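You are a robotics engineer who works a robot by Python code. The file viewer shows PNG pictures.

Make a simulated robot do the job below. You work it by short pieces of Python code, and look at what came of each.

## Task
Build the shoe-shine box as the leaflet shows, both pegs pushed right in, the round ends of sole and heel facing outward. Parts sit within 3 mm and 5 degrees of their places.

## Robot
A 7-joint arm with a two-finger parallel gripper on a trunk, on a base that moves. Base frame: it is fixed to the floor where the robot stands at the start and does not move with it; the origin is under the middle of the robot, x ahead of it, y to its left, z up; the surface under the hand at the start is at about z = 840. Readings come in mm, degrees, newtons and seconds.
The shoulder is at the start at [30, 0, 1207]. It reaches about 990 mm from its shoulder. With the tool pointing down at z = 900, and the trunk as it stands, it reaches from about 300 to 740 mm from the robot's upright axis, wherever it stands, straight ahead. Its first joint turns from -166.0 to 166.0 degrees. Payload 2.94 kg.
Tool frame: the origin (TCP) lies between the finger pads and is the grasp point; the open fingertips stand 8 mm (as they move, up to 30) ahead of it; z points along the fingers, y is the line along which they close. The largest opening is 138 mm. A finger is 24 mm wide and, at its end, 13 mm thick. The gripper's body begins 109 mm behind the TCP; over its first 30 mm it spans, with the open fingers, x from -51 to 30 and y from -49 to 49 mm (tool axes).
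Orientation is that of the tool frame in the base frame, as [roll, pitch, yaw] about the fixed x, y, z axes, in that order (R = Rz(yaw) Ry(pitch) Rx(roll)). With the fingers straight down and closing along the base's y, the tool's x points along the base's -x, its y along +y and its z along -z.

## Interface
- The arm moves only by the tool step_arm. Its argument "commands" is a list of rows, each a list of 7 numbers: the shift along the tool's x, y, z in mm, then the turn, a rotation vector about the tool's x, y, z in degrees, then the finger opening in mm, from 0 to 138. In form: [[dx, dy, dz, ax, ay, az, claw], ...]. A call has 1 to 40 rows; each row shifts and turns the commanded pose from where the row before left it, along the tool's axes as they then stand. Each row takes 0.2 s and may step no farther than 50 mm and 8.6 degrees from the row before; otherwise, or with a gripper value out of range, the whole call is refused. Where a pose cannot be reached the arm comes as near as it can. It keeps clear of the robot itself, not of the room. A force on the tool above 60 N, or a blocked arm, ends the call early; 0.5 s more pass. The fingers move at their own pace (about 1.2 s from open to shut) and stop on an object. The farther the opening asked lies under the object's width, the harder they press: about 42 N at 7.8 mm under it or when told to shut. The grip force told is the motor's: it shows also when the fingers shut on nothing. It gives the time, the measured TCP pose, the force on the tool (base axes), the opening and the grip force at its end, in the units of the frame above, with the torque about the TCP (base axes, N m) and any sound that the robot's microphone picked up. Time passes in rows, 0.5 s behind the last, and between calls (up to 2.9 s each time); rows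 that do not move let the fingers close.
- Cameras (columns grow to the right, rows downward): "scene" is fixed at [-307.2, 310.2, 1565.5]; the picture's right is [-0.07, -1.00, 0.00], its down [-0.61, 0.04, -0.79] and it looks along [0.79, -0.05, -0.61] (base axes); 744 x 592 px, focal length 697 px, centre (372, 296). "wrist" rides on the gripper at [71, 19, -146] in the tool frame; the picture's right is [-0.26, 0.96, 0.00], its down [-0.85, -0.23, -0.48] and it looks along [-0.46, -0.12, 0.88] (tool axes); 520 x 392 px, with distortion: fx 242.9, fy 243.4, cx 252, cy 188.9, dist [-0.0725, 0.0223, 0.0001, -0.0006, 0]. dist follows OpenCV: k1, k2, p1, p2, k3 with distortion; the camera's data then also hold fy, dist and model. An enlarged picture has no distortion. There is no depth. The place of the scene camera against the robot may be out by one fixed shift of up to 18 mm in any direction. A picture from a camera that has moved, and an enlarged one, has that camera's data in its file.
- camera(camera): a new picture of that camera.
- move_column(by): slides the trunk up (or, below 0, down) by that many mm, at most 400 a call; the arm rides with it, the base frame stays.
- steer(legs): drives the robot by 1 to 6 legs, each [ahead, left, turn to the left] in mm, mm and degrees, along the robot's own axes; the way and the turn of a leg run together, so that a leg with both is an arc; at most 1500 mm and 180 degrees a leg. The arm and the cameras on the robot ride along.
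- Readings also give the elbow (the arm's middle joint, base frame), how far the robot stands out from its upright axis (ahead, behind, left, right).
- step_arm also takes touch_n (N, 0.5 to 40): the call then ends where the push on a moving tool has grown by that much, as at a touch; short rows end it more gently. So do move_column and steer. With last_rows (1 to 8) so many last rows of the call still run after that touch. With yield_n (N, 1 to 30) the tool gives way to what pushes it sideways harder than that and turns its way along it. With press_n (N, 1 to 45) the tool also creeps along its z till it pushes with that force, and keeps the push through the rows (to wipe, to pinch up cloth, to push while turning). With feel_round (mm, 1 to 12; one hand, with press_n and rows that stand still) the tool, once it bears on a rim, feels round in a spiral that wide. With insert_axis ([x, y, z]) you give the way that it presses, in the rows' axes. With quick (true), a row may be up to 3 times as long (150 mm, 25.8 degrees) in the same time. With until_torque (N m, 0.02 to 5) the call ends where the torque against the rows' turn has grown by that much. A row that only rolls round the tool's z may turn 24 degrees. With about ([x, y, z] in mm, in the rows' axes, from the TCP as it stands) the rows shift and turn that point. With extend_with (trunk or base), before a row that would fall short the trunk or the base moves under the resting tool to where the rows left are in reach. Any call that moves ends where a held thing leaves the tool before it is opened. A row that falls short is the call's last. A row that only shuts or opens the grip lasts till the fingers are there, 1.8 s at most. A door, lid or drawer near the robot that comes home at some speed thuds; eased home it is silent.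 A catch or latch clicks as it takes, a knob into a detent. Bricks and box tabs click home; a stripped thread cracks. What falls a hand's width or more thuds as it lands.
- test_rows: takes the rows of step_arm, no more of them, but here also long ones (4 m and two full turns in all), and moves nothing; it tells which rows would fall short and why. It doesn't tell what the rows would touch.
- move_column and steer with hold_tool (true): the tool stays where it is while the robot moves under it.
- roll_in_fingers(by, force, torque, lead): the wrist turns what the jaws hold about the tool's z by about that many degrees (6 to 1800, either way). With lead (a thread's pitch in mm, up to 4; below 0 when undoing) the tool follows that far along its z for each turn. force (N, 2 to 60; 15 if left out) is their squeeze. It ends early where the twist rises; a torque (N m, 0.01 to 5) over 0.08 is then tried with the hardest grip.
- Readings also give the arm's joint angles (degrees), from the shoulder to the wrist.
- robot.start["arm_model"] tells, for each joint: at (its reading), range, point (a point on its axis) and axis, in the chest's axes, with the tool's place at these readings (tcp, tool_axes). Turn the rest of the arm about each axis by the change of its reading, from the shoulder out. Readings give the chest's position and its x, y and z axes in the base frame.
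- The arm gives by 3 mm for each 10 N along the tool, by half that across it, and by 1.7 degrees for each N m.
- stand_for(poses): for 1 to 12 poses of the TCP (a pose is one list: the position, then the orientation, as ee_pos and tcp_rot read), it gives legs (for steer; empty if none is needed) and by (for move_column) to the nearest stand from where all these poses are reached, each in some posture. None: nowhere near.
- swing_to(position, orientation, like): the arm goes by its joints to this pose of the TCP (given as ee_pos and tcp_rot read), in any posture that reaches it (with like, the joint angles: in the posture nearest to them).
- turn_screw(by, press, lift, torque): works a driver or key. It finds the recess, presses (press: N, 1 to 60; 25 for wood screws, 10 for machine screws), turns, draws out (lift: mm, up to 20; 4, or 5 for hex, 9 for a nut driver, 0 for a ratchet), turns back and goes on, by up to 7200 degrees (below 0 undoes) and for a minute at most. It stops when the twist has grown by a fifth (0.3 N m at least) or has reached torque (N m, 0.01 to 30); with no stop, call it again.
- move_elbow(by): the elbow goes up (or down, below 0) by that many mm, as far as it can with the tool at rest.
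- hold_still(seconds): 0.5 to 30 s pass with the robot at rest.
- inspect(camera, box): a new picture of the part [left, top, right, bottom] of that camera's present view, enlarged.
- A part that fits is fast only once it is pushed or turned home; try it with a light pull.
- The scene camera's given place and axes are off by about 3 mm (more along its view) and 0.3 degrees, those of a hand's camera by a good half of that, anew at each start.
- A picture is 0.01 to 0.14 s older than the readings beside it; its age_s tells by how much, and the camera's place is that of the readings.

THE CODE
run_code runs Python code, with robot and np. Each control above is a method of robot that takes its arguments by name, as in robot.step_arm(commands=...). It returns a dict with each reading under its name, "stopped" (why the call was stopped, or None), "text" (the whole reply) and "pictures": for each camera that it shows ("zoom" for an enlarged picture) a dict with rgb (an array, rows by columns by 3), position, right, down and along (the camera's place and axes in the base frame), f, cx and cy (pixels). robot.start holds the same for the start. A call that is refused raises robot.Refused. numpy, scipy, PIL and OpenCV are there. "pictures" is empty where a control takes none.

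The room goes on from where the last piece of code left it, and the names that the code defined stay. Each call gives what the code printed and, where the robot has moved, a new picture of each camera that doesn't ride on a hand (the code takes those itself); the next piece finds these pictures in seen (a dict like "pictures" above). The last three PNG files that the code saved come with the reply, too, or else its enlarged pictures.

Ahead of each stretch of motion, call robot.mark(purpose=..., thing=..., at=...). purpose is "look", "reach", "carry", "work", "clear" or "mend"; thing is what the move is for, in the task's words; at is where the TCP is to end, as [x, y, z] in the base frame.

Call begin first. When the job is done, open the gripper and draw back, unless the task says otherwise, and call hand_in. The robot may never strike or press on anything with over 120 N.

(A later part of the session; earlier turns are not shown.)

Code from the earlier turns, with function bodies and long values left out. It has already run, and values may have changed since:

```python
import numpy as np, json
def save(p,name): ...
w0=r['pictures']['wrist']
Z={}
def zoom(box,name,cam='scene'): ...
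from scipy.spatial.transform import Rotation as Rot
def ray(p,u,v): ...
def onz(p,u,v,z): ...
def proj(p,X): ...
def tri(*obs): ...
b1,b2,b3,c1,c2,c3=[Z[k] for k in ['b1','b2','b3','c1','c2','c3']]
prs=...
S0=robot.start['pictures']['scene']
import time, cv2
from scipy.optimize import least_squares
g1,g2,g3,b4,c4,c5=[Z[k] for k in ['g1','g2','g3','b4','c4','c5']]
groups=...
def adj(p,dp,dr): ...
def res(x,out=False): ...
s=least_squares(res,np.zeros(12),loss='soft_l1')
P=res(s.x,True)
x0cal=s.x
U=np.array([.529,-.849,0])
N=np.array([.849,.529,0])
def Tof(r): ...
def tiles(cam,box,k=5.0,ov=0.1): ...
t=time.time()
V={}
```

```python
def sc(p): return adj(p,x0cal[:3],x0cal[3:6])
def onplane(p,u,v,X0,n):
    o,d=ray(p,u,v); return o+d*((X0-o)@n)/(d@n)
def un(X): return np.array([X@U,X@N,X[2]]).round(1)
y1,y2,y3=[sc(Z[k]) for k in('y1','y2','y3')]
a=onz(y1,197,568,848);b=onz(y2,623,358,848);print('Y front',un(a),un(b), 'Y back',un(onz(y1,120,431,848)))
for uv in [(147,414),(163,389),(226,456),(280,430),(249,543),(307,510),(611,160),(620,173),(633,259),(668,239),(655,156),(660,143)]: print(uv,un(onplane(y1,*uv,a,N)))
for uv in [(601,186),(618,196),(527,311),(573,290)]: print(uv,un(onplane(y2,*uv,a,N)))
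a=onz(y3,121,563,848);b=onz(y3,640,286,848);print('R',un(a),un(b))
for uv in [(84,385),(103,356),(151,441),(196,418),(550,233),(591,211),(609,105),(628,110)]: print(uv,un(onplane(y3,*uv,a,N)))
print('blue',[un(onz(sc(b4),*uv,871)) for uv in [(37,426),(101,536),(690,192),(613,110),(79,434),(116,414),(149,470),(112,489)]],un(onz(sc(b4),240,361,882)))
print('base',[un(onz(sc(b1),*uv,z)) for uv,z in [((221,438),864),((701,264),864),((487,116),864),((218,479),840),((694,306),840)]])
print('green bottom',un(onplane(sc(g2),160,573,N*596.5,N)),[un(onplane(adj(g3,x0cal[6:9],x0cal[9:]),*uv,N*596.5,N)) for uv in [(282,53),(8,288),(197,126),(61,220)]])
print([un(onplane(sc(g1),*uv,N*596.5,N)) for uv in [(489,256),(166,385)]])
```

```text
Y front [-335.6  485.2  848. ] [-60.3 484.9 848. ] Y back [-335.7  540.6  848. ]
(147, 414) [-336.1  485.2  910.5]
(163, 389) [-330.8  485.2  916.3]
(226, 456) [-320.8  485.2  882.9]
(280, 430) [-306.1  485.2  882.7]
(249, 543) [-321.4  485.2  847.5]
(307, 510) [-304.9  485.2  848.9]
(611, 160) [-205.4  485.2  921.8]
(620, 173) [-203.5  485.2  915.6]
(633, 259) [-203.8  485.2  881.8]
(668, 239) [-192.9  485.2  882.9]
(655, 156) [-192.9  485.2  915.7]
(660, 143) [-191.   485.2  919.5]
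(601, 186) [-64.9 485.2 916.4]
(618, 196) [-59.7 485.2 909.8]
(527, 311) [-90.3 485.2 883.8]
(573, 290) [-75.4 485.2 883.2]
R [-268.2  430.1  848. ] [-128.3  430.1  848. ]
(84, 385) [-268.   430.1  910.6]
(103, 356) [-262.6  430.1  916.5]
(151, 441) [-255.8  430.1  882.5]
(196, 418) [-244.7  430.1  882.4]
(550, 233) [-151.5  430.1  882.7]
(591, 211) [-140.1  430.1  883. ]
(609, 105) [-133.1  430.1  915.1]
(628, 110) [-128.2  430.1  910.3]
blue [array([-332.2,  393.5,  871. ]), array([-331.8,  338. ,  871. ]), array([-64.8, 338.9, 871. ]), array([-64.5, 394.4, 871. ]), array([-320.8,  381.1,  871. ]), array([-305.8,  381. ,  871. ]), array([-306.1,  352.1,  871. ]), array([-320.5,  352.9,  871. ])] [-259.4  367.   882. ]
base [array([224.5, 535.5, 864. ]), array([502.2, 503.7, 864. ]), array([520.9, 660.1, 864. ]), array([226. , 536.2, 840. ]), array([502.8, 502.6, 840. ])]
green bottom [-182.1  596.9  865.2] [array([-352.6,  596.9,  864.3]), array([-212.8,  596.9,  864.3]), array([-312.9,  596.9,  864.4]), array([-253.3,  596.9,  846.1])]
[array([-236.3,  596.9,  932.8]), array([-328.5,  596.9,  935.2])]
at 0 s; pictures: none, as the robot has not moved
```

```python
lib = r'''
import numpy as np, cv2
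from PIL import Image
from scipy.spatial.transform import Rotation as Rot
from scipy.optimize import least_squares
from scipy.ndimage import map_coordinates, gaussian_filter1d, distance_transform_edt
PR={};PRI={}
def setp(k,v,sig=None,mean=None):
    PR[k]=np.array(v,float)
    if sig is not None: PRI[k]=(np.array(v if mean is None else mean,float),np.ones(len(PR[k]))*np.array(sig,float))
def P6(p):
    T=np.eye(4);T[:3,:3]=Rot.from_euler('xyz',p[3:6],degrees=True).as_matrix();T[:3,3]=p[:3];return T
def toP6(T): return np.r_[T[:3,3],Rot.from_matrix(T[:3,:3]).as_euler('xyz',degrees=True)]
def RV(r): return Rot.from_rotvec(np.radians(r)).as_matrix()
def sym(h): return np.array(list(h)+[(-a,b) for a,b in h[::-1]],float)
def rect(cx,cy,a,b): return np.array([(cx-a,cy-b),(cx+a,cy-b),(cx+a,cy+b),(cx-a,cy+b)],float)
def circ(cx,cy,r,n=24):
    t=np.arange(n)*2*np.pi/n; return np.c_[cx+r*np.cos(t),cy+r*np.sin(t)]
# a model is a list of prisms (loops, c0, c1, axis); axis 'y': outline in x,z ; 'z': outline in x,y
def m_green(d):
    t,tw,tl,W,so,si,sb,ph,sw,sh,nw,nh,hz,hr,nt=d
    return [([sym([(tw,-tl),(tw,0),(W,0),(W,ph),(so,ph),(so,sb),(si,sb),(si,ph),(sw,sh),(nw,sh),(nw,nh-6),(nt,nh)]),circ(0,hz,hr)],-t/2,t/2,'y')]
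def m_yellow(d):
    t,L,H,sc,sw,sd,nw,nb,c=d
    return [([sym([(sc-sw-c,0),(sc-sw,4),(sc-sw,sd),(sc+sw,sd),(sc+sw,4),(sc+sw+c,0),(L,0),(L,H-5),(L-5,H),(nw+c,H),(nw,H-4),(nw,nb)])],-t/2,t/2,'y')]
def m_red(d):
    t,L,H,sc,sw,sd,c=d
    return [([sym([(sc-sw-c,0),(sc-sw,4),(sc-sw,sd),(sc+sw,sd),(sc+sw,4),(sc+sw+c,0),(L,0),(L,H-5),(L-5,H)])],-t/2,t/2,'y')]
def m_base(d):
    t,L,W,sc,a,b=d
    return [([rect(0,0,L,W),rect(-sc,0,a,b),rect(sc,0,a,b)],-t,0,'z')]
def m_blue(d):
    t,L,W,sc,a,b,d1,d2,d3,d4,r,h=d
    return [([rect(0,0,L,W),rect(-sc,0,a,b),rect(sc,0,a,b)],-t,0,'z')]+[([circ(x,0,r,16)],0,h,'z') for x in(d1,d2,d3,d4)]
def m_box(d): return [([rect(0,0,d[1],d[2])],-d[0],0,'z')]
def m_peg(d):
    R,H,r,L=d
    return [([circ(0,0,R)],0,H,'z'),([circ(0,0,r)],-L,0,'z')]
MOD=dict(green=m_green,yellow=m_yellow,red=m_red,base=m_base,blue=m_blue,tray1=m_box,tray2=m_box,block=m_box,peg=m_peg)
def to3(ab,c,ax):
    c=np.full(len(ab),c); return np.c_[ab[:,0],c,ab[:,1]] if ax=='y' else np.c_[ab,c]
def verts(kind,d):
    return np.vstack([to3(l,c,ax) for loops,c0,c1,ax in MOD[kind](d) for l in loops for c in(c0,c1)])
def edges(kind,d,Cloc=None):
    E=[];o=0
    for loops,c0,c1,ax in MOD[kind](d):
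        for l in loops:
            n=len(l)
            for i in range(n):
                E+=[(o+i,o+(i+1)%n),(o+n+i,o+n+(i+1)%n)]
                a=l[i]-l[i-1];b=l[(i+1)%n]-l[i]
                sharp=a@b<0.75*np.linalg.norm(a)*np.linalg.norm(b)
                if not sharp and Cloc is not None:
                    q=(Cloc[[0,2]] if ax=='y' else Cloc[:2])-l[i]
                    sharp=(a[0]*q[1]-a[1]*q[0])*(b[0]*q[1]-b[1]*q[0])<0
                if sharp: E.append((o+i,o+n+i))
            o+=2*n
    return np.array(E)
_mc={}
def masks(kind):
    key=(kind,tuple(np.round(PR[kind],1)))
    if key not in _mc:
        out=[]
        for loops,c0,c1,ax in MOD[kind](PR[kind]):
            lo=loops[0].min(0)-2;hi=loops[0].max(0)+2;s=5
            m=np.zeros((int((hi[1]-lo[1])*s),int((hi[0]-lo[0])*s)),np.uint8)
            for i,l in enumerate(loops): cv2.fillPoly(m,[np.round((l-lo)*s).astype(np.int32)],1 if i==0 else 0)
            out.append(((distance_transform_edt(1-m)-distance_transform_edt(m))/s,lo,hi,c0,c1,ax))
        _mc[key]=out
    return _mc[key]
def blocked(X,C,kind,T,mar):
    Ti=np.linalg.inv(T);X=X@Ti[:3,:3].T+Ti[:3,3];C=Ti[:3,:3]@C+Ti[:3,3];B=np.zeros(len(X),bool)
    for sd,lo,hi,c0,c1,ax in masks(kind):
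        pm=[0,2,1] if ax=='y' else [0,1,2]
        x=X[:,pm];d=C[pm]-x;d/=np.linalg.norm(d,axis=1)[:,None];d[np.abs(d)<1e-9]=1e-9
        ta=(np.r_[lo,c0-mar]-x)/d;tb=(np.r_[hi,c1+mar]-x)/d
        t0=np.maximum(np.minimum(ta,tb).max(1),0);t1=np.maximum(ta,tb).min(1);ok=np.where(t1>t0)[0]
        if len(ok)==0: continue
        ts=t0[ok,None]+(t1-t0)[ok,None]*np.linspace(0,1,70)[None]**1.5
        q=x[ok,None,:2]+ts[...,None]*d[ok,None,:2];q=np.round((q-lo)*5).astype(int)
        v=sd[np.clip(q[...,1],0,sd.shape[0]-1),np.clip(q[...,0],0,sd.shape[1]-1)]
        B[ok]|=(v<mar-(.15 if mar<0 else 0)).any(1)
    return B
V={};INST={}
def toolT(vn,pr=PR):
    T=V[vn]['T'].copy();e=pr.get('n_'+V[vn].get('at',vn))
    if e is not None: T[:3,:3]=RV(e[3:])@T[:3,:3];T[:3,3]+=e[:3]
    return T
def camof(vn,pr=PR):
    v=V[vn];p=v['tiles'][0];R=np.c_[p['right'],p['down'],p['along']];C=np.array(p['position'],float)
    if v['cam']=='scene':
        e=pr[v.get('cal','scene')];return RV(e[3:])@R,C+e[:3]
    e=pr['wrist'];T0=v['T'];T=toolT(vn,pr)
    Rl=RV(e[3:])@T0[:3,:3].T@R;Cl=T0[:3,:3].T@(C-T0[:3,3])+e[:3]
    return T[:3,:3]@Rl,T[:3,:3]@Cl+T[:3,3]
def caltile(vn,p):
    R,C=camof(vn);q=dict(p);q.update(position=C,right=R[:,0],down=R[:,1],along=R[:,2]);return q
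def poseof(n,vn=None,pr=PR):
    I=INST[n];T=P6(pr[n])
    if 'pre' in I: T=I['pre']@T
    par=I.get('parent')
    if par=='tool': return toolT(vn,pr)@T
    return T if par is None else poseof(par,vn,pr)@T
def samples(vn,n,step=1.5):
    kind=INST[n]['kind'];T=poseof(n,vn);R,C=camof(vn);Vl=verts(kind,PR[kind]);E=edges(kind,PR[kind],T[:3,:3].T@(C-T[:3,3]))
    I=[];S=[]
    for k,(i,j) in enumerate(E):
        L=np.linalg.norm(Vl[i]-Vl[j]);m=max(1,int((L-2)/(step*(1 if L<80 else 2))))
        s=np.linspace(1.3/L,1-1.3/L,m) if m>1 else [.5]
        I+=[k]*m;S+=list(s)
    E=E[I];S=np.array(S);W=Vl@T[:3,:3].T+T[:3,3];X=W[E[:,0]]*(1-S[:,None])+W[E[:,1]]*S[:,None]
    b=blocked(X,C,kind,T,-.12)
    for o in V[vn]['inst']:
        if o!=n: b|=blocked(X,C,INST[o]['kind'],poseof(o,vn),INST[o].get('mar',-.5))
    D=W[E[:,1]]-W[E[:,0]];D/=np.linalg.norm(D,axis=1)[:,None]
    return E[~b],S[~b],X[~b],D[~b]
def nproj(R,C,X):
    q=(X-C)@R;return q[:,:2]/q[:,2:],q[:,2]
def colok(kind,c):
    r,g,b=(c+2).T
    if kind=='green': return (g>1.35*r)&(g>1.2*b)
    if kind=='yellow': return (g>0.55*r)&(b<0.45*g)&(r>g)
    if kind=='red': return r>2.3*g
    if kind=='blue': return ((b>1.35*g)&(b>1.5*r))|((r>g)&(g>b)&(r>90))
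    if kind in('base','peg'): return (r>1.4*g)&(g>0.9*b)&(r<3.2*g)
    if kind in('sole','heel'): return c.max(1)<75
    return (r>g)&(g>b)
def measure(vn,n,rad=2.0,sel=None):
    E,S,X,D=samples(vn,n);R,C=camof(vn);kind=INST[n]['kind']
    if sel is not None and len(X):
        T=poseof(n,vn);k=sel((X-T[:3,3])@T[:3,:3]);E,S,X,D=E[k],S[k],X[k],D[k]
    if len(X)==0: return None
    q,z=nproj(R,C,X);q2,_=nproj(R,C,X+D*.5);t=q2-q;fs=np.linalg.norm(t,axis=1)*z/.5;t/=np.linalg.norm(t,axis=1)[:,None]+1e-12;nr=np.c_[-t[:,1],t[:,0]]
    done=(z<20)|(fs<.2);out=[]
    for p in sorted(V[vn]['tiles'],key=lambda p:-p['f']):
        f=p['f'];px=q*f+[p['cx'],p['cy']]+PIX0;H,W=p['rgb'].shape[:2];rp=np.clip(rad*f/z,3,40);m=rp+4
        k=np.where(~done&(px[:,0]>m)&(px[:,0]<W-m)&(px[:,1]>m)&(px[:,1]<H-m))[0]
        if len(k)==0: continue
        done[k]=True;M=int(np.ceil(rp[k].max()))+3;o=np.arange(-M,M+.1,.5)
        pts=px[k,None,None]+o[None,:,None,None]*nr[k,None,None]+np.arange(-2,2.1,1)[None,None,:,None]*t[k,None,None]
        pf=np.stack([map_coordinates(p['rgb'][...,c].astype(np.float32),[pts[...,1],pts[...,0]],order=1,mode='nearest').mean(2) for c in range(3)],-1)
        g=np.linalg.norm(gaussian_filter1d(pf,1.8,axis=1,order=1,mode='nearest'),axis=2)*2
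        pk=np.zeros_like(g,bool);pk[:,1:-1]=(g[:,1:-1]>=g[:,:-2])&(g[:,1:-1]>g[:,2:])
        scv=np.sqrt(g)*pk*(g>2.5)*np.exp(-.5*(o[None]/(rp[k,None]*.7))**2)*(np.abs(o[None])<=rp[k,None]);j=np.clip(scv.argmax(1),5,len(o)-6);a=np.arange(len(k))
        g0,g1,g2=g[a,j-1],g[a,j],g[a,j+1];off=o[j]+.5*np.clip(.5*(g0-g2)/(g0-2*g1+g2-1e-9),-1,1)
        ok=(scv.max(1)>0)&(colok(kind,pf[a,j-5])|colok(kind,pf[a,j+5]))
        for ii in np.where(ok)[0]:
            kk=k[ii];out.append((E[kk,0],E[kk,1],S[kk],*(q[kk]+nr[kk]*off[ii]/f),*nr[kk],np.clip(g1[ii]/14,.15,1),z[kk]))
    return np.array(out) if out else None
PIX0=-0.5
def resid(vn,n,O,pr,cam=None):
    kind=INST[n]['kind'];T=poseof(n,vn,pr);R,C=cam or camof(vn,pr);W=verts(kind,pr[kind])@T[:3,:3].T+T[:3,3]
    X=W[O[:,0].astype(int)]*(1-O[:,2:3])+W[O[:,1].astype(int)]*O[:,2:3];q,z=nproj(R,C,X)
    return ((q-O[:,3:5])*O[:,5:7]).sum(1)*O[:,8]
SEL={}
def fit(pairs,free,rads=(3,1.5,.9),sig=.5,verbose=True,extra=None):
    sizes=np.cumsum([0]+[len(PR[k]) for k in free])
    def unpack(x):
        pr=dict(PR)
        for i,k in enumerate(free): pr[k]=x[sizes[i]:sizes[i+1]]
        return pr
    def deps(vn,n):
        d={n,INST[n]['kind'],'wrist' if V[vn]['cam']=='wrist' else V[vn].get('cal','scene'),'n_'+V[vn].get('at',vn)};p=INST[n].get('parent')
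        while p not in(None,'tool'): d.add(p);p=INST[p].get('parent')
        return d
    m0=np.concatenate([PRI[k][0] for k in free]);s0=np.concatenate([PRI[k][1] for k in free])
    for rad in rads:
        OB=[(vn,n,measure(vn,n,rad,SEL.get((vn,n),SEL.get(n)))) for vn,n in pairs];OB=[o for o in OB if o[2] is not None]
        x=np.concatenate([PR[k] for k in free])
        for it in range(2):
            pr=unpack(x);Js=[];rs=[];ws=[]
            for vn,n,O in OB:
                r=resid(vn,n,O,pr);J=np.zeros((len(r),len(x)));d=deps(vn,n)
                for i,k in enumerate(free):
                    if k in d:
                        for j in range(sizes[i],sizes[i+1]):
                            if s0[j]<1e-3: continue
                            x2=x.copy();x2[j]+=.01;J[:,j]=(resid(vn,n,O,unpack(x2))-r)/.01
                Js.append(J);rs.append(r);ws.append(O[:,7])
            J=np.vstack(Js);r=np.concatenate(rs);w0=np.concatenate(ws);dx=np.zeros(len(x));Ae=0;be=0
            if extra:
                re=np.array(extra(pr));Je=np.stack([(np.array(extra(unpack(x+.01*e)))-re)/.01 for e in np.eye(len(x))],1);Ae=Je.T@Je;be=Je.T@re
            for k in range(8):
                w=w0**2/(1+((r+J@dx)/max(rad*.3*(2 if k<2 else 1),.22))**2)/sig**2
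                A=J.T@(J*w[:,None])+np.diag(1/s0**2)+Ae;dx=-np.linalg.solve(A,J.T@(w*r)+(x-m0)/s0**2+be)
            x=x+dx
        PR.update({k:v.copy() for k,v in unpack(x).items()})
    sd=np.sqrt(np.diag(np.linalg.inv(A)))
    if verbose:
        print(' '.join('%s/%s:%d,%.2f'%(vn,n,len(O),np.median(np.abs(resid(vn,n,O,PR)))) for vn,n,O in OB))
        for i,k in enumerate(free):
            if verbose is True or k in verbose: print(k,PR[k],'+-',sd[sizes[i]:sizes[i+1]])
    return OB
def overlay(vn,p,names,fn,scale=1.6,col=(0,255,255)):
    im=cv2.resize(p['rgb'],None,fx=scale,fy=scale,interpolation=cv2.INTER_CUBIC);R,C=camof(vn)
    for n in names:
        E,S,X,D=samples(vn,n,1.0)
        if len(X)==0: continue
        q,z=nproj(R,C,X);px=(q*p['f']+[p['cx'],p['cy']]+PIX0+.5)*scale-.5
        for (u,v),zz in zip(px,z):
            if zz>20 and 0<=u<im.shape[1] and 0<=v<im.shape[0]: cv2.circle(im,(int(round(u*8)),int(round(v*8))),5,col,-1,cv2.LINE_AA,3)
    if fn: Image.fromarray(im).save(fn)
    return im
'''
open('mf.py','w').write(lib)
Vold=V
exec(lib)
V.update(Vold)
setp('scene',x0cal[:6],[10,10,10,.3,.3,.3],np.zeros(6));setp('wrist',[0,1.9,0,.17,-.05,.07],[1.7]*3+[.17]*3,np.zeros(6))
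setp('green',[14,30,16,70,58,47,35,70,28,125,14,157.5,142,4.6,13],1)
setp('yellow',[10,138,68,115,7.5,35,5.5,34,1],1);setp('red',[10,70,68,52.5,5.5,35,1],1)
setp('base',[24,140,80,115,7.5,30.5],1);setp('blue',[12,134,28,115,7.5,14.5,-61,-5,49,75,4,11],1)
yawU=np.degrees(np.arctan2(U[1],U[0]))
def inst(n,kind,p,sig=(5,5,5,.02,.02,2),**kw):
    INST[n]=dict(kind=kind,**kw);setp(n,p,sig)
def UN(u,n,z): return U*u+N*n+[0,0,z]
inst('G1','green',[*UN(-283,603.3,864),0,0,yawU],(5,5,5,.3,.1,2));inst('G2','green',[*UN(-112.3,603.3,864),0,0,yawU],(5,5,5,.3,.1,2))
inst('Y1','yellow',[*UN(-198,545.5,848),0,0,yawU],(5,5,5,.3,.02,2));inst('Y2','yellow',[*UN(-198,490,848),0,0,yawU],(5,5,5,.3,.02,2));inst('RD','red',[*UN(-198,435,848),0,0,yawU],(5,5,5,.3,.02,2))
inst('BL','blue',[*UN(-198,366.6,871),0,0,yawU])
ca,cb,cc=[onz(sc(b1),*uv,864) for uv in [(221,438),(701,264),(487,116)]]
inst('BS','base',[*((ca+cc)/2),0,0,np.degrees(np.arctan2(*(cb-ca)[[1,0]]))])
ALL=['G1','G2','Y1','Y2','RD','BL','BS']
for v in V.values(): v['inst']=list(ALL)
def same_level(pr): return [(pr[k][2]-pr['Y2'][2])/.1 for k in('Y1','RD')]+[(pr['G1'][2]-pr['G2'][2])/.1,(pr['BS'][2]-pr['base'][0]+8-pr['Y2'][2])/1.,(pr['Y2'][2]-848)/4]
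t=time.time()
OB=fit([(v,n) for v in('s0','w0') for n in ALL],ALL+['scene','wrist'],rads=(4,2),extra=same_level,verbose=False)
OB=fit([(v,n) for v in('s0','w0') for n in ALL],ALL+['scene','wrist','green','yellow','red','base','blue'],rads=(2,1.2,.9),extra=same_level)
print(time.time()-t)
overlay('s0',Z['z1'],ALL,'o1.png');overlay('s0',Z['b1'],['BS'],'o2.png');overlay('w0',Z['c4'],ALL,'o3.png',2)
```

```text
s0/G1:654,0.15 s0/G2:592,0.08 s0/Y1:455,0.10 s0/Y2:549,0.10 s0/RD:390,0.07 s0/BL:609,0.12 s0/BS:489,0.12 w0/G1:628,0.12 w0/G2:426,0.10 w0/Y1:518,0.07 w0/Y2:503,0.07 w0/RD:256,0.05 w0/BL:291,0.11 w0/BS:530,0.08
G1 [362.37 558.73 865.47   0.13   0.07 -58.24] +- [1.38 1.35 1.28 0.08 0.04 0.14]
G2 [452.08 413.72 865.47   0.16   0.04 -58.14] +- [1.32 1.33 1.28 0.09 0.04 0.15]
Y1 [358.75 456.2  847.54   0.16   0.   -58.27] +- [1.31 1.3  1.29 0.1  0.02 0.14]
Y2 [311.79 427.08 847.58   0.1    0.   -58.24] +- [1.29 1.28 1.28 0.1  0.02 0.14]
RD [264.83 398.   847.6    0.08  -0.   -58.27] +- [1.28 1.27 1.28 0.09 0.02 0.14]
BL [206.77 362.02 871.13  -0.01  -0.   -58.26] +- [1.28 1.28 1.27 0.02 0.02 0.14]
BS [703.07  -0.89 863.26   0.01  -0.   -64.97] +- [1.74 1.73 1.31 0.02 0.02 0.14]
scene [-0.71 -2.78 -6.54  0.02 -0.14  0.16] +- [1.78 1.95 1.61 0.04 0.05 0.14]
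wrist [-0.09  0.44 -0.14 -0.04 -0.03  0.03] +- [1.27 1.27 1.26 0.04 0.05 0.14]
green [ 13.62  29.78  17.53  69.99  57.86  46.41  34.23  69.39  27.58 124.87  13.86 157.09 141.89   4.41  13.23] +- [0.07 0.12 0.46 0.14 0.12 0.1  0.18 0.2  0.08 0.29 0.05 0.34 0.33 0.07 0.1 ]
yellow [ 10.05 138.16  69.22 115.37   7.67  35.35   5.6   34.04  -0.08] +- [0.05 0.27 0.2  0.23 0.04 0.19 0.04 0.2  0.09]
red [ 9.9  69.92 69.36 52.15  5.74 35.38  0.1 ] +- [0.08 0.15 0.23 0.12 0.06 0.27 0.15]
base [ 23.09 140.17  79.75 114.21   7.23  29.33] +- [0.12 0.3  0.18 0.25 0.06 0.14]
blue [ 11.55 134.    27.72 115.29   7.34  14.36 -61.05  -4.94  49.19  75.3    4.04  11.26] +- [0.13 0.27 0.07 0.23 0.05 0.08 0.18 0.11 0.14 0.18 0.04 0.15]
3.024519920349121
Traceback (most recent call last):
  File "code11", line 230, in <module>
    overlay('s0',Z['z1'],ALL,'o1.png');overlay('s0',Z['b1'],['BS'],'o2.png');overlay('w0',Z['c4'],ALL,'o3.png',2)
                 ~^^^^^^
KeyError: 'z1'
at 0 s; pictures: none, as the robot has not moved
```

```python
overlay('s0',Z['g1'],ALL,'o1.png');overlay('s0',Z['b1'],['BS'],'o2.png');overlay('w0',Z['g3'],ALL,'o3.png',2);None
```

```text
at 0 s; pictures: o1.png, o2.png, o3.png
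```

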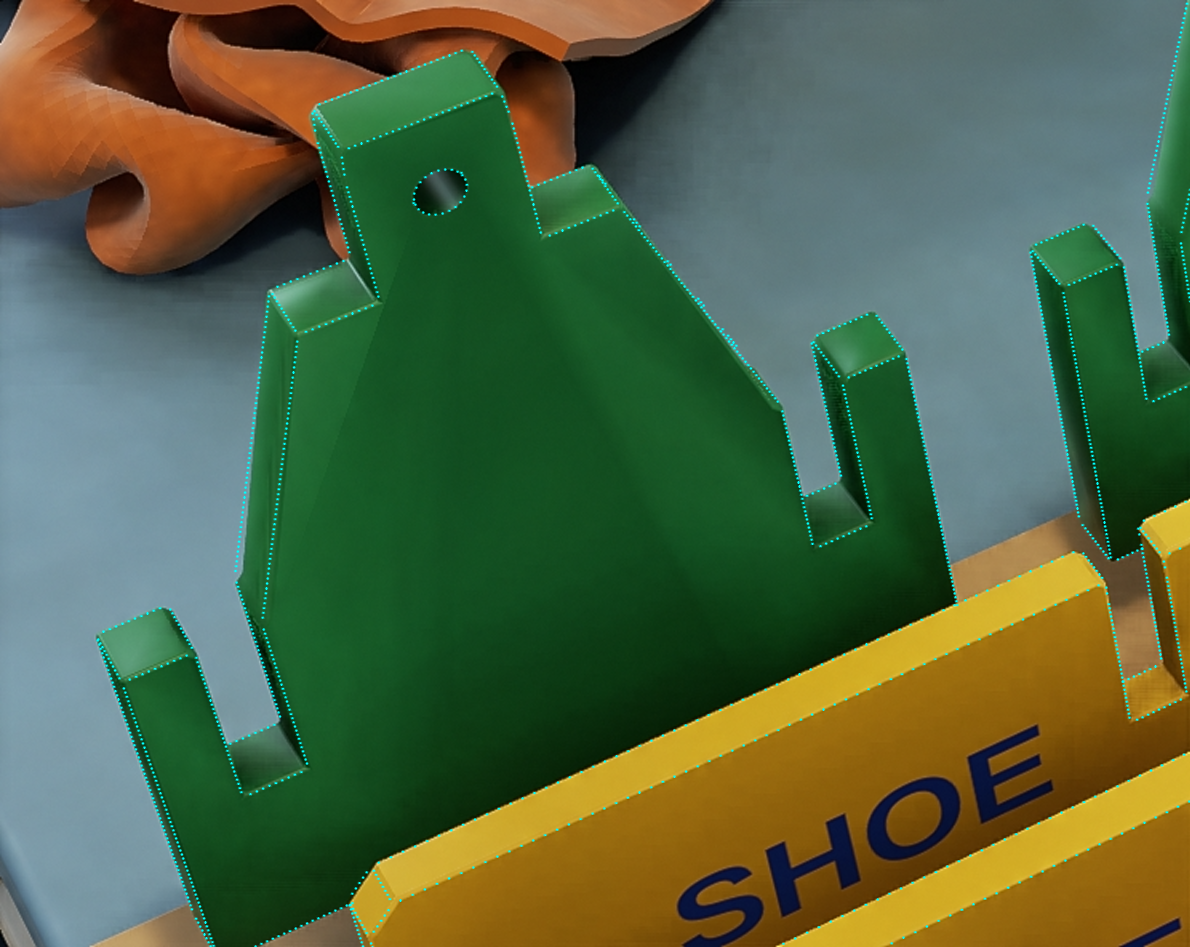

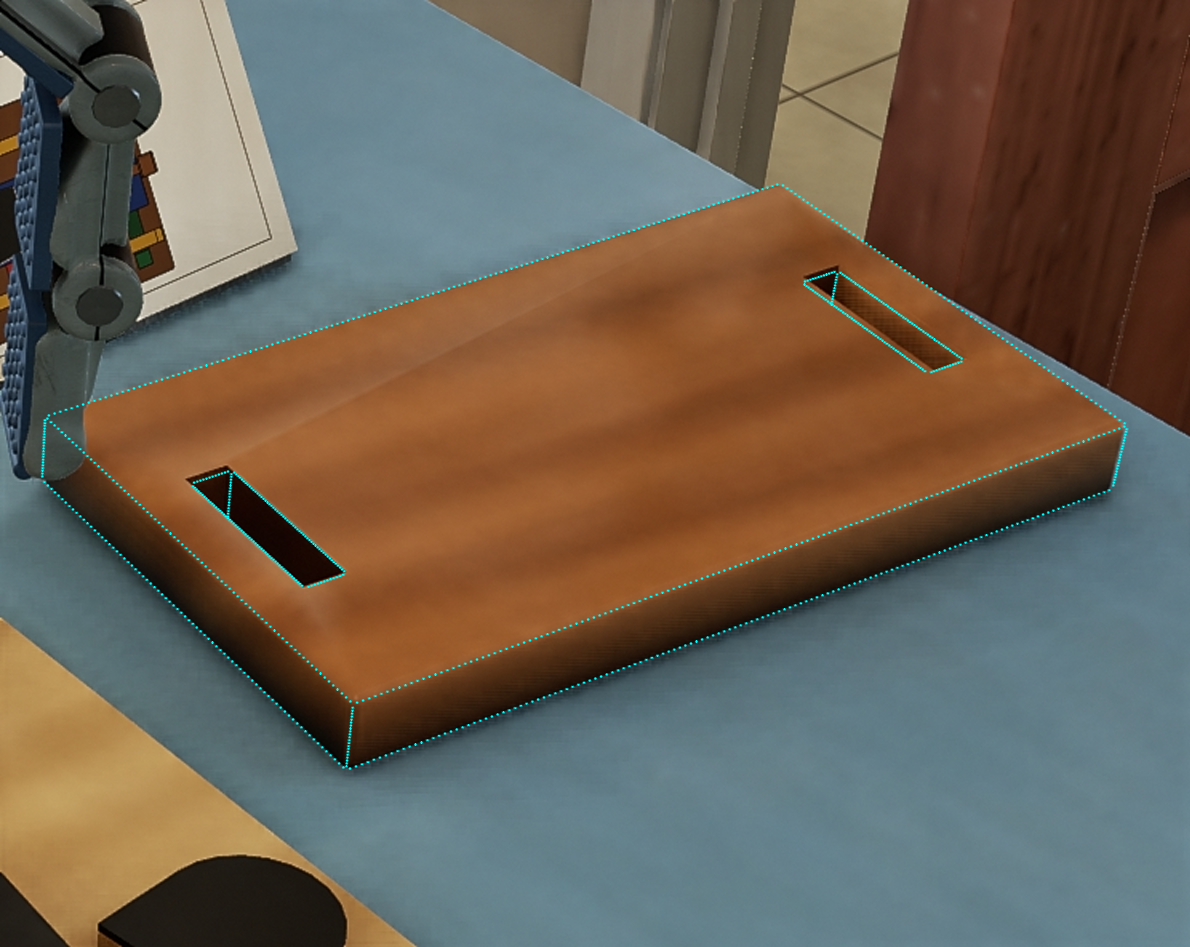

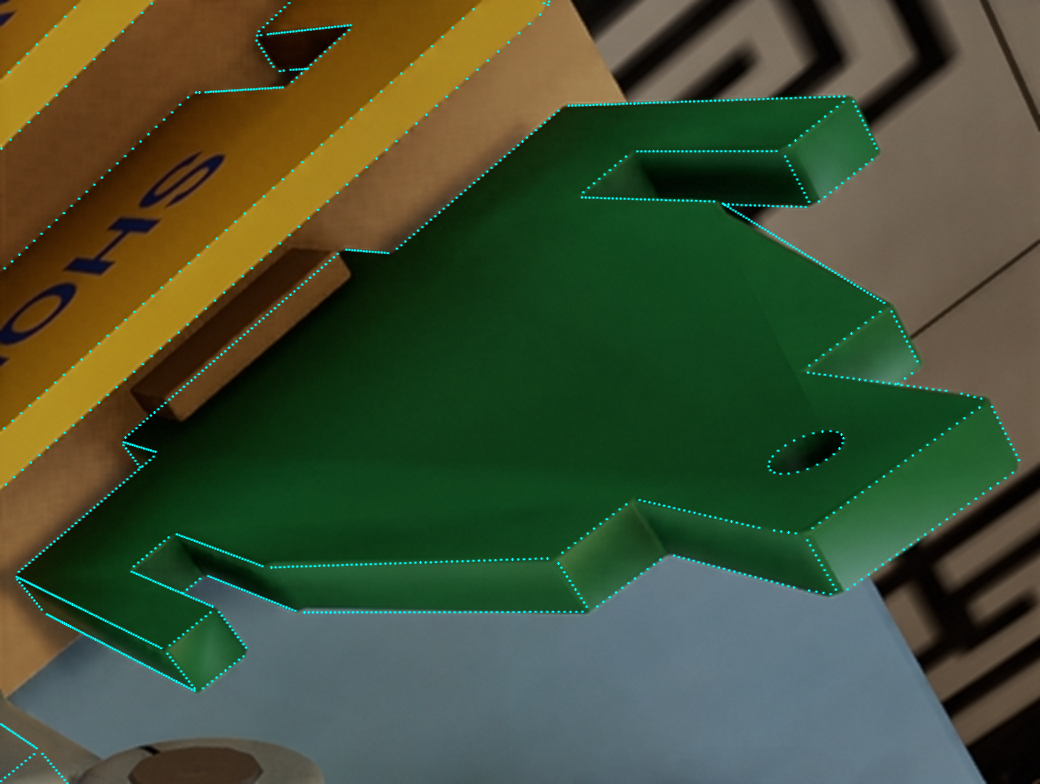

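```python
def m_base(d):
    t,L,W,sc_,a,b,bv=d
    return [([rect(0,0,L,W),rect(-sc_,0,a,b),rect(sc_,0,a,b)],-t,0,'z')]
def m_blue(d):
    t,L,W,sc_,a,b,d1,d2,d3,d4,r,h,bv=d
    return [([rect(0,0,L,W),rect(-sc_,0,a,b),rect(sc_,0,a,b)],-t,0,'z')]+[([circ(x,0,r,16)],0,h,'z') for x in(d1,d2,d3,d4)]
MOD.update(base=m_base,blue=m_blue)
def verts(kind,d):
    v=np.vstack([to3(l,c,ax) for loops,c0,c1,ax in MOD[kind](d) for l in loops for c in(c0,c1)])
    if kind in('base','blue'): v[:4,2]+=d[-1];v[4:8,2]-=d[-1]
    return v
setp('base',[24,140,80,115,7.5,30.5,.5],[1,.2,.2,.05,.3,.3,1]);setp('blue',[12,134,28,115,7.5,14.5,-61,-5,49,75,4,11,.4],[1,.3,.3,.05,.3,.3,1,1,1,1,1,1,1])
OB=fit([(v,n) for v in('s0','w0') for n in ALL],ALL+['scene','wrist','green','yellow','red','base','blue'],rads=(2.5,2,1.2,.9),extra=same_level)

from scipy.spatial.transform import Slerp
ST=dict(r=robot.start,cmd=Tof(robot.start),claw=138.)
ST['cmd'][:3,:3]=np.diag([-1.,1,-1]);ST['cmd'][:3,3]=[318,293.3,1135]
def Rdown(xang):
    a=np.radians(xang);x=np.array([np.cos(a),np.sin(a),0]);z=np.array([0,0,-1.]);return np.c_[x,np.cross(z,x),z]
def TT(R,p):
    T=np.eye(4);T[:3,:3]=R;T[:3,3]=p;return T
def dense(pts,blend):
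    pts=[np.array(p,float) for p in pts];out=[pts[0]]
    for i in range(1,len(pts)-1):
        a,b,c=pts[i-1:i+2];la,lc=np.linalg.norm(a-b),np.linalg.norm(c-b);bl=blend[i-1] if np.ndim(blend) else blend
        p=b+(a-b)*min(bl/la,1 if i==1 else .5);q=b+(c-b)*min(bl/lc,1 if i==len(pts)-2 else .5)
        out+=[(1-t)**2*p+2*t*(1-t)*b+t*t*q for t in np.linspace(0,1,30)]
    out=np.array(out+[pts[-1]]);s=np.r_[0,np.cumsum(np.linalg.norm(np.diff(out,axis=0),axis=1)+1e-9)]
    f=np.linspace(0,1,600);return np.stack([np.interp(f*s[-1],s,out[:,k]) for k in range(3)],1),f
def plan(pts,R=None,claw=None,blend=60,rf=(0,1),cf=(0,.7),v=44,w=8,T0=None,rotvec=None,ramp=2.0,Rfun=None):
    T0=ST['cmd'] if T0 is None else T0;R0=T0[:3,:3];R=R0 if R is None else R
    P_,f=dense([T0[:3,3]]+list(pts),blend);rv=Rot.from_matrix(R@R0.T).as_rotvec() if rotvec is None else np.radians(rotvec)
    g=np.clip((f-rf[0])/(rf[1]-rf[0]),0,1)
    if rf!=(0,1): g=.5*g+.5*g*g*(3-2*g)
    if Rfun is None:
        rest=Rot.from_matrix(R@(Rot.from_rotvec(rv).as_matrix()@R0).T).as_rotvec()
        Rfun=lambda a:Rot.from_rotvec(rest*a).as_matrix()@Rot.from_rotvec(rv*a).as_matrix()@R0
    Rs=Rot.from_matrix(np.array([Rfun(a) for a in g]));da=np.degrees((Rs[1:]*Rs[:-1].inv()).magnitude())
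    c=np.r_[0,np.cumsum(np.maximum(np.linalg.norm(np.diff(P_,axis=0),axis=1)/v,da/w)+1e-9)]
    n=max(1,int(np.ceil(c[-1]+min(ramp,c[-1]*.8))));k=np.arange(n)+.5;sp=np.minimum(1,np.minimum(k,n-k)/max(ramp,.5))
    while sp.max()*c[-1]/sp.sum()>1.04: n+=1;k=np.arange(n)+.5;sp=np.minimum(1,np.minimum(k,n-k)/max(ramp,.5))
    ff=np.interp(np.cumsum(sp)/sp.sum()*c[-1],c,f);c0=ST['claw'];c1=c0 if claw is None else claw
    return [(TT(Rfun(np.interp(a,f,g)),[np.interp(a,f,P_[:,k]) for k in range(3)]),c1 if a>=cf[0] else c0) for a in ff]
def rows_of(path,T0=None):
    T=ST['cmd'] if T0 is None else T0;rows=[]
    for Tn,c in path:
        D=np.linalg.inv(T)@Tn;rows.append([round(float(a),4) for a in [*D[:3,3],*np.degrees(Rot.from_matrix(D[:3,:3]).as_rotvec()),c]]);T=Tn
    return rows
def show(r):
    print({k:r[k] for k in r if k not in('text','pictures','chest axes','stands out','elbow')})
def run(path,**kw):
    r=robot.step_arm(commands=rows_of(path),**kw);ST['r']=r;ST['claw']=path[-1][1]
    ST['cmd']=path[-1][0].copy() if not r['stopped'] else Tof(r)
    show(r);T=Tof(r);print('  off aim',T[:3,3]-path[-1][0][:3,3],np.degrees(Rot.from_matrix(T[:3,:3]@path[-1][0][:3,:3].T).as_rotvec()));return r
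def test(Ts,T0=None):
    print(robot.test_rows(commands=rows_of([(T,ST['claw']) for T in Ts],T0))['text'])
def loc(n,p): return (poseof(n)@np.r_[p,1])[:3]
yawB=PR['BS'][5]
pg=loc('G1',[0,0,149])
test([TT(Rdown(PR['G1'][5]+180),pg+[0,0,56]),TT(Rdown(PR['G1'][5]+180),pg),TT(Rdown(PR['G1'][5]+180),pg+[0,0,120]),TT(Rdown(170),[380,330,1134]),TT(Rdown(yawB+270),loc('BS',[-115,0,180])),TT(Rdown(yawB+270),loc('BS',[115,0,180]))])
for uv in [(287,298),(461,222),(221,252)]: print(un(onz(caltile('s0',S0),*uv,840)))
a=onz(caltile('s0',S0),287,298,840);b=onz(caltile('s0',S0),461,222,840);e=(b-a)/np.linalg.norm(b-a)
print('leaflet top',un(onplane(caltile('s0',S0),207,125,a,e)),un(onplane(caltile('s0',S0),415,67,b,e)))
```

```text
s0/G1:615,0.14 s0/G2:591,0.09 s0/Y1:455,0.12 s0/Y2:550,0.09 s0/RD:390,0.07 s0/BL:611,0.09 s0/BS:393,0.11 w0/G1:625,0.11 w0/G2:407,0.08 w0/Y1:522,0.07 w0/Y2:508,0.07 w0/RD:256,0.05 w0/BL:286,0.11 w0/BS:398,0.11
G1 [362.48 558.37 866.09   0.23   0.08 -58.25] +- [1.38 1.28 1.23 0.08 0.04 0.14]
G2 [451.98 413.68 866.1    0.26   0.04 -58.15] +- [1.29 1.32 1.23 0.09 0.04 0.15]
Y1 [358.93 456.08 848.01   0.24   0.   -58.26] +- [1.31 1.28 1.21 0.1  0.02 0.14]
Y2 [312.06 427.02 848.     0.19   0.   -58.24] +- [1.29 1.27 1.21 0.1  0.02 0.14]
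RD [265.18 397.99 848.01   0.14  -0.   -58.26] +- [1.28 1.27 1.21 0.1  0.02 0.14]
BL [207.19 362.07 871.66  -0.01  -0.   -58.25] +- [1.27 1.28 1.21 0.02 0.02 0.14]
BS [702.86  -0.12 864.97   0.    -0.01 -64.99] +- [1.53 1.59 1.24 0.02 0.02 0.14]
scene [-0.45 -3.59 -8.94  0.09 -0.25  0.17] +- [1.39 1.95 1.39 0.04 0.06 0.14]
wrist [ 0.03  0.43  0.42 -0.07 -0.1   0.04] +- [1.27 1.27 1.2  0.04 0.05 0.14]
green [ 13.58  29.73  17.52  69.83  57.73  46.32  34.24  69.34  27.53 124.67  13.83 156.81 141.64   4.4   13.23] +- [0.07 0.11 0.46 0.05 0.06 0.05 0.17 0.17 0.06 0.21 0.05 0.23 0.24 0.07 0.09]
yellow [ 10.03 137.87  69.16 115.12   7.65  35.36   5.59  34.08  -0.12] +- [0.04 0.08 0.16 0.08 0.04 0.18 0.04 0.19 0.09]
red [ 9.89 69.78 69.13 52.04  5.72 35.26  0.11] +- [0.08 0.07 0.2  0.06 0.06 0.27 0.15]
base [ 26.02 139.93  79.77 115.03   7.21  30.32   1.77] +- [0.32 0.14 0.13 0.05 0.05 0.09 0.18]
blue [ 12.11 133.74  27.71 115.01   7.34  14.38 -60.9   -4.94  49.08  75.13   4.04  10.94   0.47] +- [0.21 0.08 0.04 0.05 0.05 0.07 0.12 0.11 0.11 0.11 0.04 0.17 0.11]
would fall short: row 6 (row 6: the arm is stretched; short by 46.0 mm and 0.0 degrees; no clear posture reaches the last pose from here; it does with the base 100.0 mm ahead and 0.0 to the left; it does with the tool turned by [13.0, -27.0, 0.0] degrees about the base axes; with extend_with the robot looks for a place from which the rows are in reach)
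[ -2.2 735.1 840. ]
[394.9 746.7 840. ]
[-31.  925.4 840. ]
leaflet top [  -8.5  954.5 1070.9] [ 390.5  900.1 1101.4]
at 0 s; pictures: scene
```

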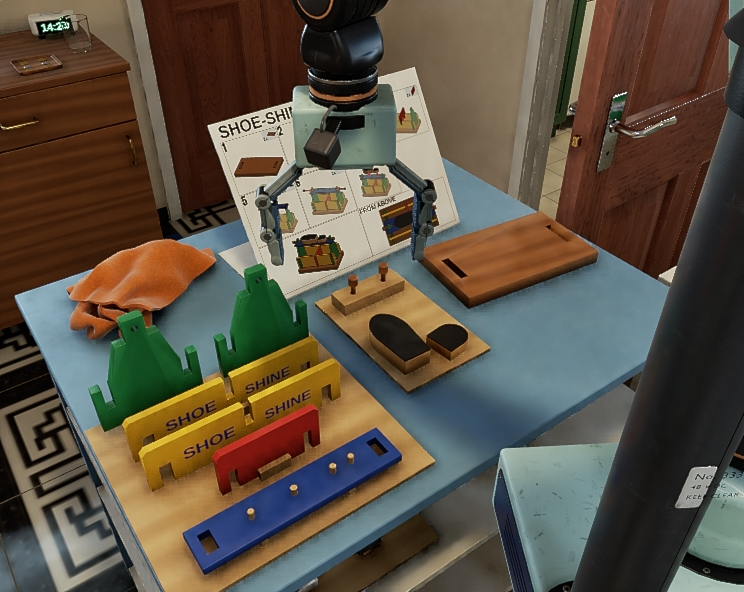

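```python
pg=loc('G1',[0,0,149]);Rg=Rdown(PR['G1'][5]+180)
robot.mark(purpose='reach',thing='first green end panel',at=pg.round(1).tolist())
r=run(plan([pg+[0,0,105],pg+[0,0,55]],Rg,claw=44,blend=50,rf=(0,.9)))
def wview(vn,box=[0,0,520,330],k=3,names=None):
    r=robot.camera(camera='wrist');p=r['pictures']['wrist'];save(p,'w.png')
    R=np.c_[p['right'],p['down'],p['along']]@RWC.T;u,_,vt=np.linalg.svd(R);R=u@vt
    T=TT(R,p['position']-R@PWC)
    V[vn]=dict(cam='wrist',tiles=tiles('wrist',box,k),T=T,inst=list(names or ALL),raw=p);setp('n_'+vn,np.zeros(6),[.3]*3+[.07]*3)
    V[vn]['full']=robot.inspect(camera='wrist',box=[40,0,480,332])['pictures']['zoom'];return r
T_=Tof(robot.start);RWC=T_[:3,:3].T@np.c_[w0['right'],w0['down'],w0['along']];PWC=T_[:3,:3].T@(w0['position']-T_[:3,3]);print(RWC.round(4).tolist(),PWC)
rr=robot.camera(camera='wrist');print({k:v for k,v in rr.items() if k!='pictures'});p=rr['pictures']['wrist'];T_=Tof(r)
print((T_[:3,:3].T@np.c_[p['right'],p['down'],p['along']]).round(4).tolist(),T_[:3,:3].T@(p['position']-T_[:3,3]))
save(p,'w.png');zoom([195,60,495,299],'L0')
```

```text
{'stopped': None, 'time_s': 2.7, 'ee_pos': [361.0, 558.2, 1070.7], 'tcp_rot': [-179.8, 0.1, 121.6], 'contact_force': [0.6, -0.5, -0.2], 'torque': [-0.04, -0.04, 0.04], 'finger_gap': 44.3, 'grip_force': 0.0, 'joint angles': [-60.4, 51.7, -2.6, 53.9, 2.2, 74.6, 116.7], "joints allow a turn about the tool's z of": [60.0, -310.0], 'trunk travel left (down, up)': [-427.0, 27.0], 'robot x, y, heading': [1.1, -3.0, 0.3], 'chest position': [0.0, -0.7, 1207.4]}
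  off aim [-1.09  0.33  0.61] [-0.19  0.12 -0.15]
[[-0.2627, -0.8491, -0.4581], [0.9648, -0.2318, -0.1239], [-0.001, -0.4745, 0.8802]] [  70.91   17.87 -145.86]
{'stopped': None, 'text': 'taken', 'taken': ''}
[[-0.262, -0.8499, -0.4573], [0.9651, -0.2302, -0.1253], [0.0012, -0.474, 0.8804]] [  70.68   19.89 -143.79]
at 3 s; pictures: scene, w.png, L0.png
```

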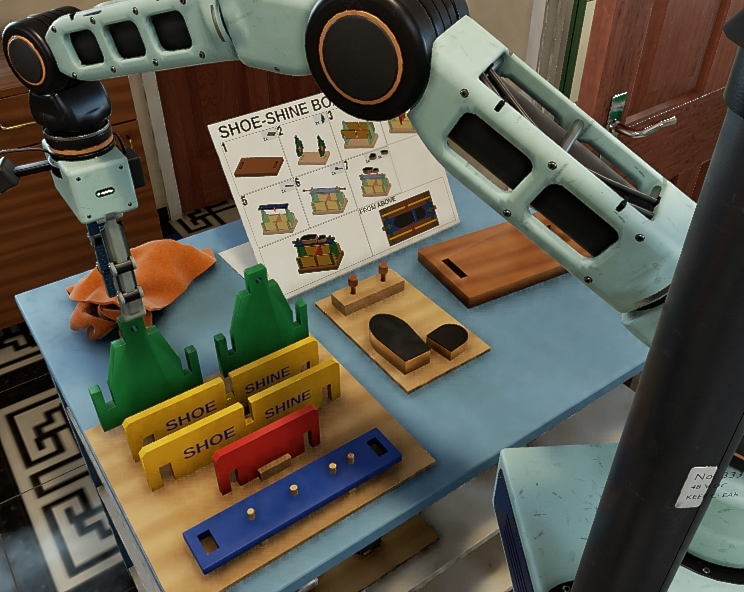

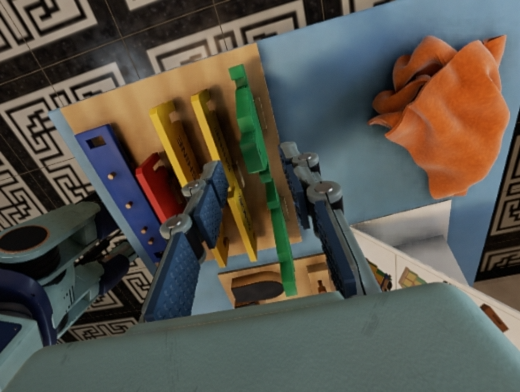

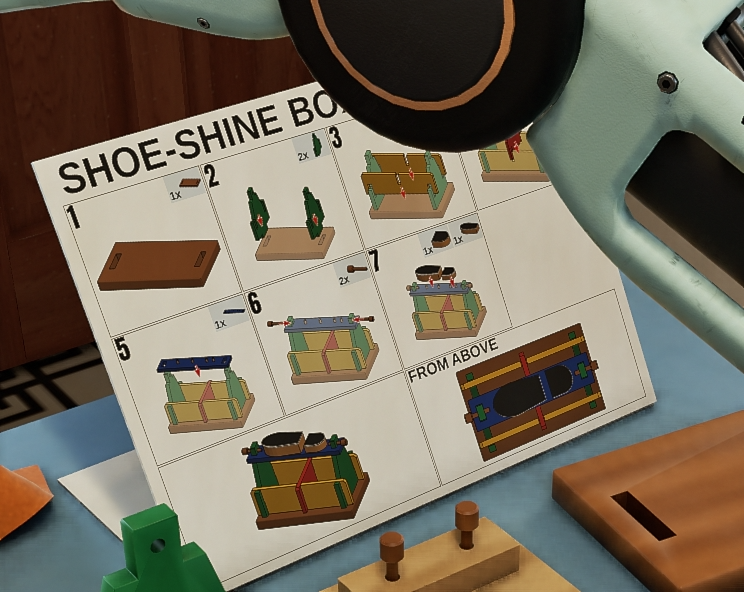

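```python
PWC=np.array([71,18.6,-145.7])
Rn=np.diag([-1.,1,-1]);RWC=Rn.T@np.c_[w0['right'],w0['down'],w0['along']]
wview('w1',[50,30,380,320],4)
print(p['position'],V['w1']['raw']['position'],toP6(V['w1']['T']),toP6(ST['cmd']))
V['s1']=dict(cam='scene',tiles=tiles('scene',[80,255,500,585],5)+tiles('scene',[415,205,505,312],5),T=V['w1']['T'],at='w1',inst=list(ALL))
zoom([372,184,452,248],'L1');zoom([280,110,390,198],'L2');zoom([140,70,320,206],'L3','wrist');None
```

```text
[ 341.2  629.3 1214.3] [ 341.2  629.3 1214.3] [ 361.94  558.91 1068.59 -179.79   -0.06  121.54] [ 362.09  557.87 1070.09  180.      0.    121.75]
at 3 s; pictures: L1.png, L2.png, L3.png
```

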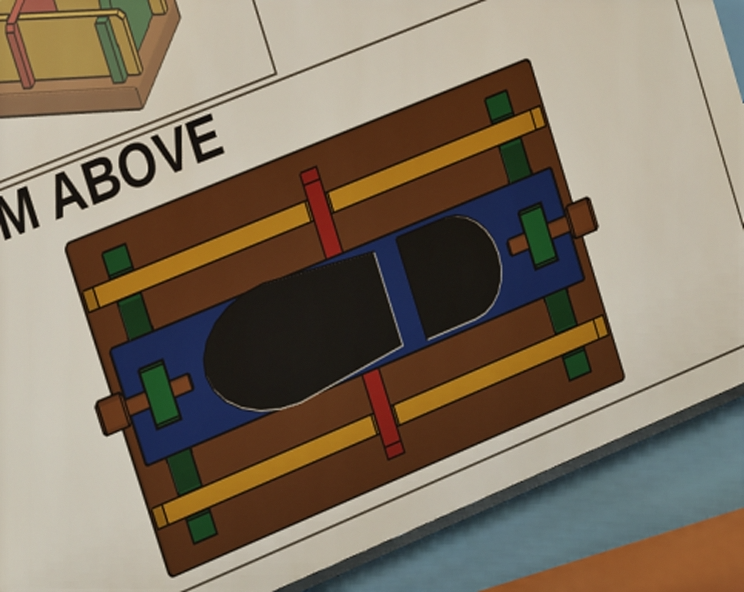

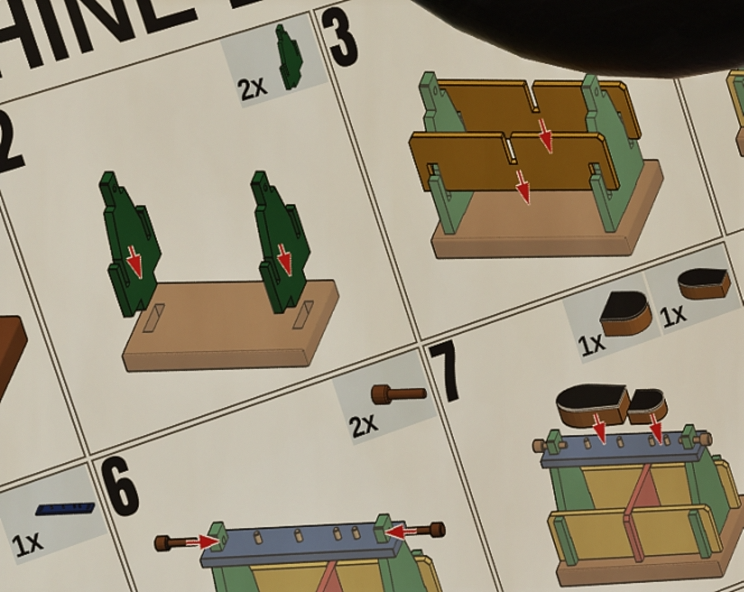

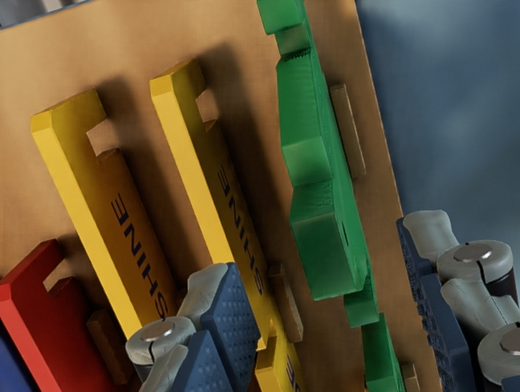

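```python
def dT(Ta,Tb): return np.r_[Ta[:3,3]-Tb[:3,3],np.degrees(Rot.from_matrix(Ta[:3,:3]@Tb[:3,:3].T).as_rotvec())]
def camT(p):
    R=np.c_[p['right'],p['down'],p['along']]@RWC.T;u,_,vt=np.linalg.svd(R);R=u@vt;return TT(R,p['position']-R@PWC)
def setnoise(vn,cmd,ee,sg=(.5,.09)):
    T=V[vn]['T'];V[vn]['cmd']=cmd.copy();V[vn]['ee']=ee;setp('n_'+vn,(dT(cmd,T)+dT(ee,T))/3,[sg[0]]*3+[sg[1]]*3)
V['w0']['T']=camT(w0);setnoise('w0',TT(Rn,[318,293.3,1135]),Tof(robot.start));setnoise('w1',ST['cmd'],Tof(ST['r']))
def wview(vn,box=[0,0,520,330],k=3,names=None):
    p=robot.camera(camera='wrist')['pictures']['wrist'];save(p,'w.png')
    V[vn]=dict(cam='wrist',tiles=tiles('wrist',box,k),T=camT(p),inst=list(names or ALL),raw=p);setnoise(vn,ST['cmd'],Tof(ST['r']))
    V[vn]['full']=robot.inspect(camera='wrist',box=[40,0,480,332])['pictures']['zoom']
def sview(vn,at,boxes,names,k=5):
    V[vn]=dict(cam='scene',tiles=sum([tiles('scene',b,k) for b in boxes],[]),T=V[at]['T'],at=at,inst=list(names))
SEL[('s1','BS')]=lambda X:X[:,0]<0
SEL[('s1','G1')]=lambda X:X[:,2]<135
prs0=[(v,n) for v in('s0','w0','s1','w1') for n in ALL if (v,n)!=('w1','BS')]
OB=fit([('w1',n) for n in ALL[:-1]],['n_w1'],rads=(3,2))
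OB=fit(prs0,ALL+['scene','wrist','n_w0','n_w1','green','yellow','red','base','blue'],rads=(1.5,1,.9),extra=same_level)
print('actual-cmd',dT(toolT('w1'),ST['cmd']));print('G1 in tool',toP6(np.linalg.inv(toolT('w1'))@poseof('G1')))
overlay('w1',Z['L3'],ALL,'o1.png',2);zoom([85,255,185,335],'o2');None
```

```text
w1/G1:501,0.12 w1/G2:639,0.19 w1/Y1:524,0.24 w1/Y2:341,0.17 w1/RD:237,0.10 w1/BL:381,0.24
n_w1 [-0.12  0.37  0.71 -0.08 -0.08  0.04] +- [0.06 0.07 0.08 0.02 0.02 0.01]
s0/G1:638,0.13 s0/G2:591,0.08 s0/Y1:457,0.11 s0/Y2:551,0.09 s0/RD:393,0.07 s0/BL:511,0.07 s0/BS:390,0.06 w0/G1:627,0.13 w0/G2:423,0.11 w0/Y1:522,0.08 w0/Y2:510,0.08 w0/RD:257,0.05 w0/BL:286,0.07 w0/BS:399,0.09 s1/G1:524,0.14 s1/G2:581,0.08 s1/Y1:455,0.11 s1/Y2:549,0.10 s1/RD:393,0.07 s1/BL:529,0.07 s1/BS:255,0.06 w1/G1:498,0.10 w1/G2:631,0.12 w1/Y1:518,0.10 w1/Y2:340,0.09 w1/RD:236,0.10 w1/BL:383,0.14
G1 [361.3  558.02 866.07   0.17   0.08 -58.21] +- [0.76 0.75 1.22 0.06 0.03 0.13]
G2 [450.99 413.38 865.98   0.19   0.02 -58.17] +- [0.66 0.68 1.22 0.06 0.03 0.13]
Y1 [357.66 455.7  848.18   0.24  -0.   -58.25] +- [0.68 0.75 1.22 0.07 0.02 0.13]
Y2 [310.79 426.65 848.17   0.14  -0.01 -58.24] +- [0.68 0.8  1.22 0.07 0.02 0.13]
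RD [264.02 397.63 848.18   0.12  -0.01 -58.25] +- [0.68 0.86 1.22 0.07 0.02 0.13]
BL [206.08 361.78 871.9    0.     0.   -58.24] +- [0.68 0.95 1.22 0.02 0.02 0.13]
BS [701.58  -0.24 865.19  -0.    -0.   -64.99] +- [1.14 0.8  1.24 0.02 0.02 0.13]
scene [-0.84 -3.5  -8.25  0.05 -0.19  0.18] +- [0.89 1.97 1.34 0.03 0.04 0.13]
wrist [ 1.07  0.17  0.55 -0.01 -0.08  0.05] +- [0.69 0.88 1.21 0.07 0.06 0.13]
n_w0 [0.1  0.18 0.22 0.03 0.   0.03] +- [0.47 0.47 0.36 0.06 0.07 0.06]
n_w1 [-0.22 -0.41  1.07 -0.11 -0.09  0.08] +- [0.47 0.47 0.36 0.07 0.06 0.06]
green [ 13.72  29.71  16.96  69.82  57.73  46.3   34.17  69.28  27.56 124.57  13.79 156.73 141.63   4.4   13.2 ] +- [0.04 0.11 0.57 0.04 0.04 0.04 0.13 0.12 0.05 0.14 0.04 0.15 0.16 0.06 0.08]
yellow [  9.98 137.83  69.2  115.04   7.68  35.39   5.57  34.09  -0.06] +- [0.03 0.07 0.11 0.06 0.03 0.13 0.03 0.15 0.07]
red [ 9.89 69.76 69.19 52.04  5.75 35.33  0.07] +- [0.06 0.05 0.13 0.04 0.04 0.19 0.11]
base [ 25.9  139.84  79.73 115.03   7.24  30.29   1.57] +- [0.28 0.13 0.12 0.04 0.04 0.08 0.16]
blue [ 11.88 133.74  27.74 115.01   7.33  14.29 -60.85  -4.83  49.19  75.21   4.05  10.78   0.17] +- [0.14 0.07 0.04 0.04 0.03 0.05 0.09 0.08 0.08 0.09 0.03 0.1  0.08]
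actual-cmd [-0.37  0.63 -0.43 -0.17  0.13 -0.13]
G1 in tool [   0.09    0.09  203.59 -179.63   -0.15  179.83]
at 3 s; pictures: o1.png, o2.png
```

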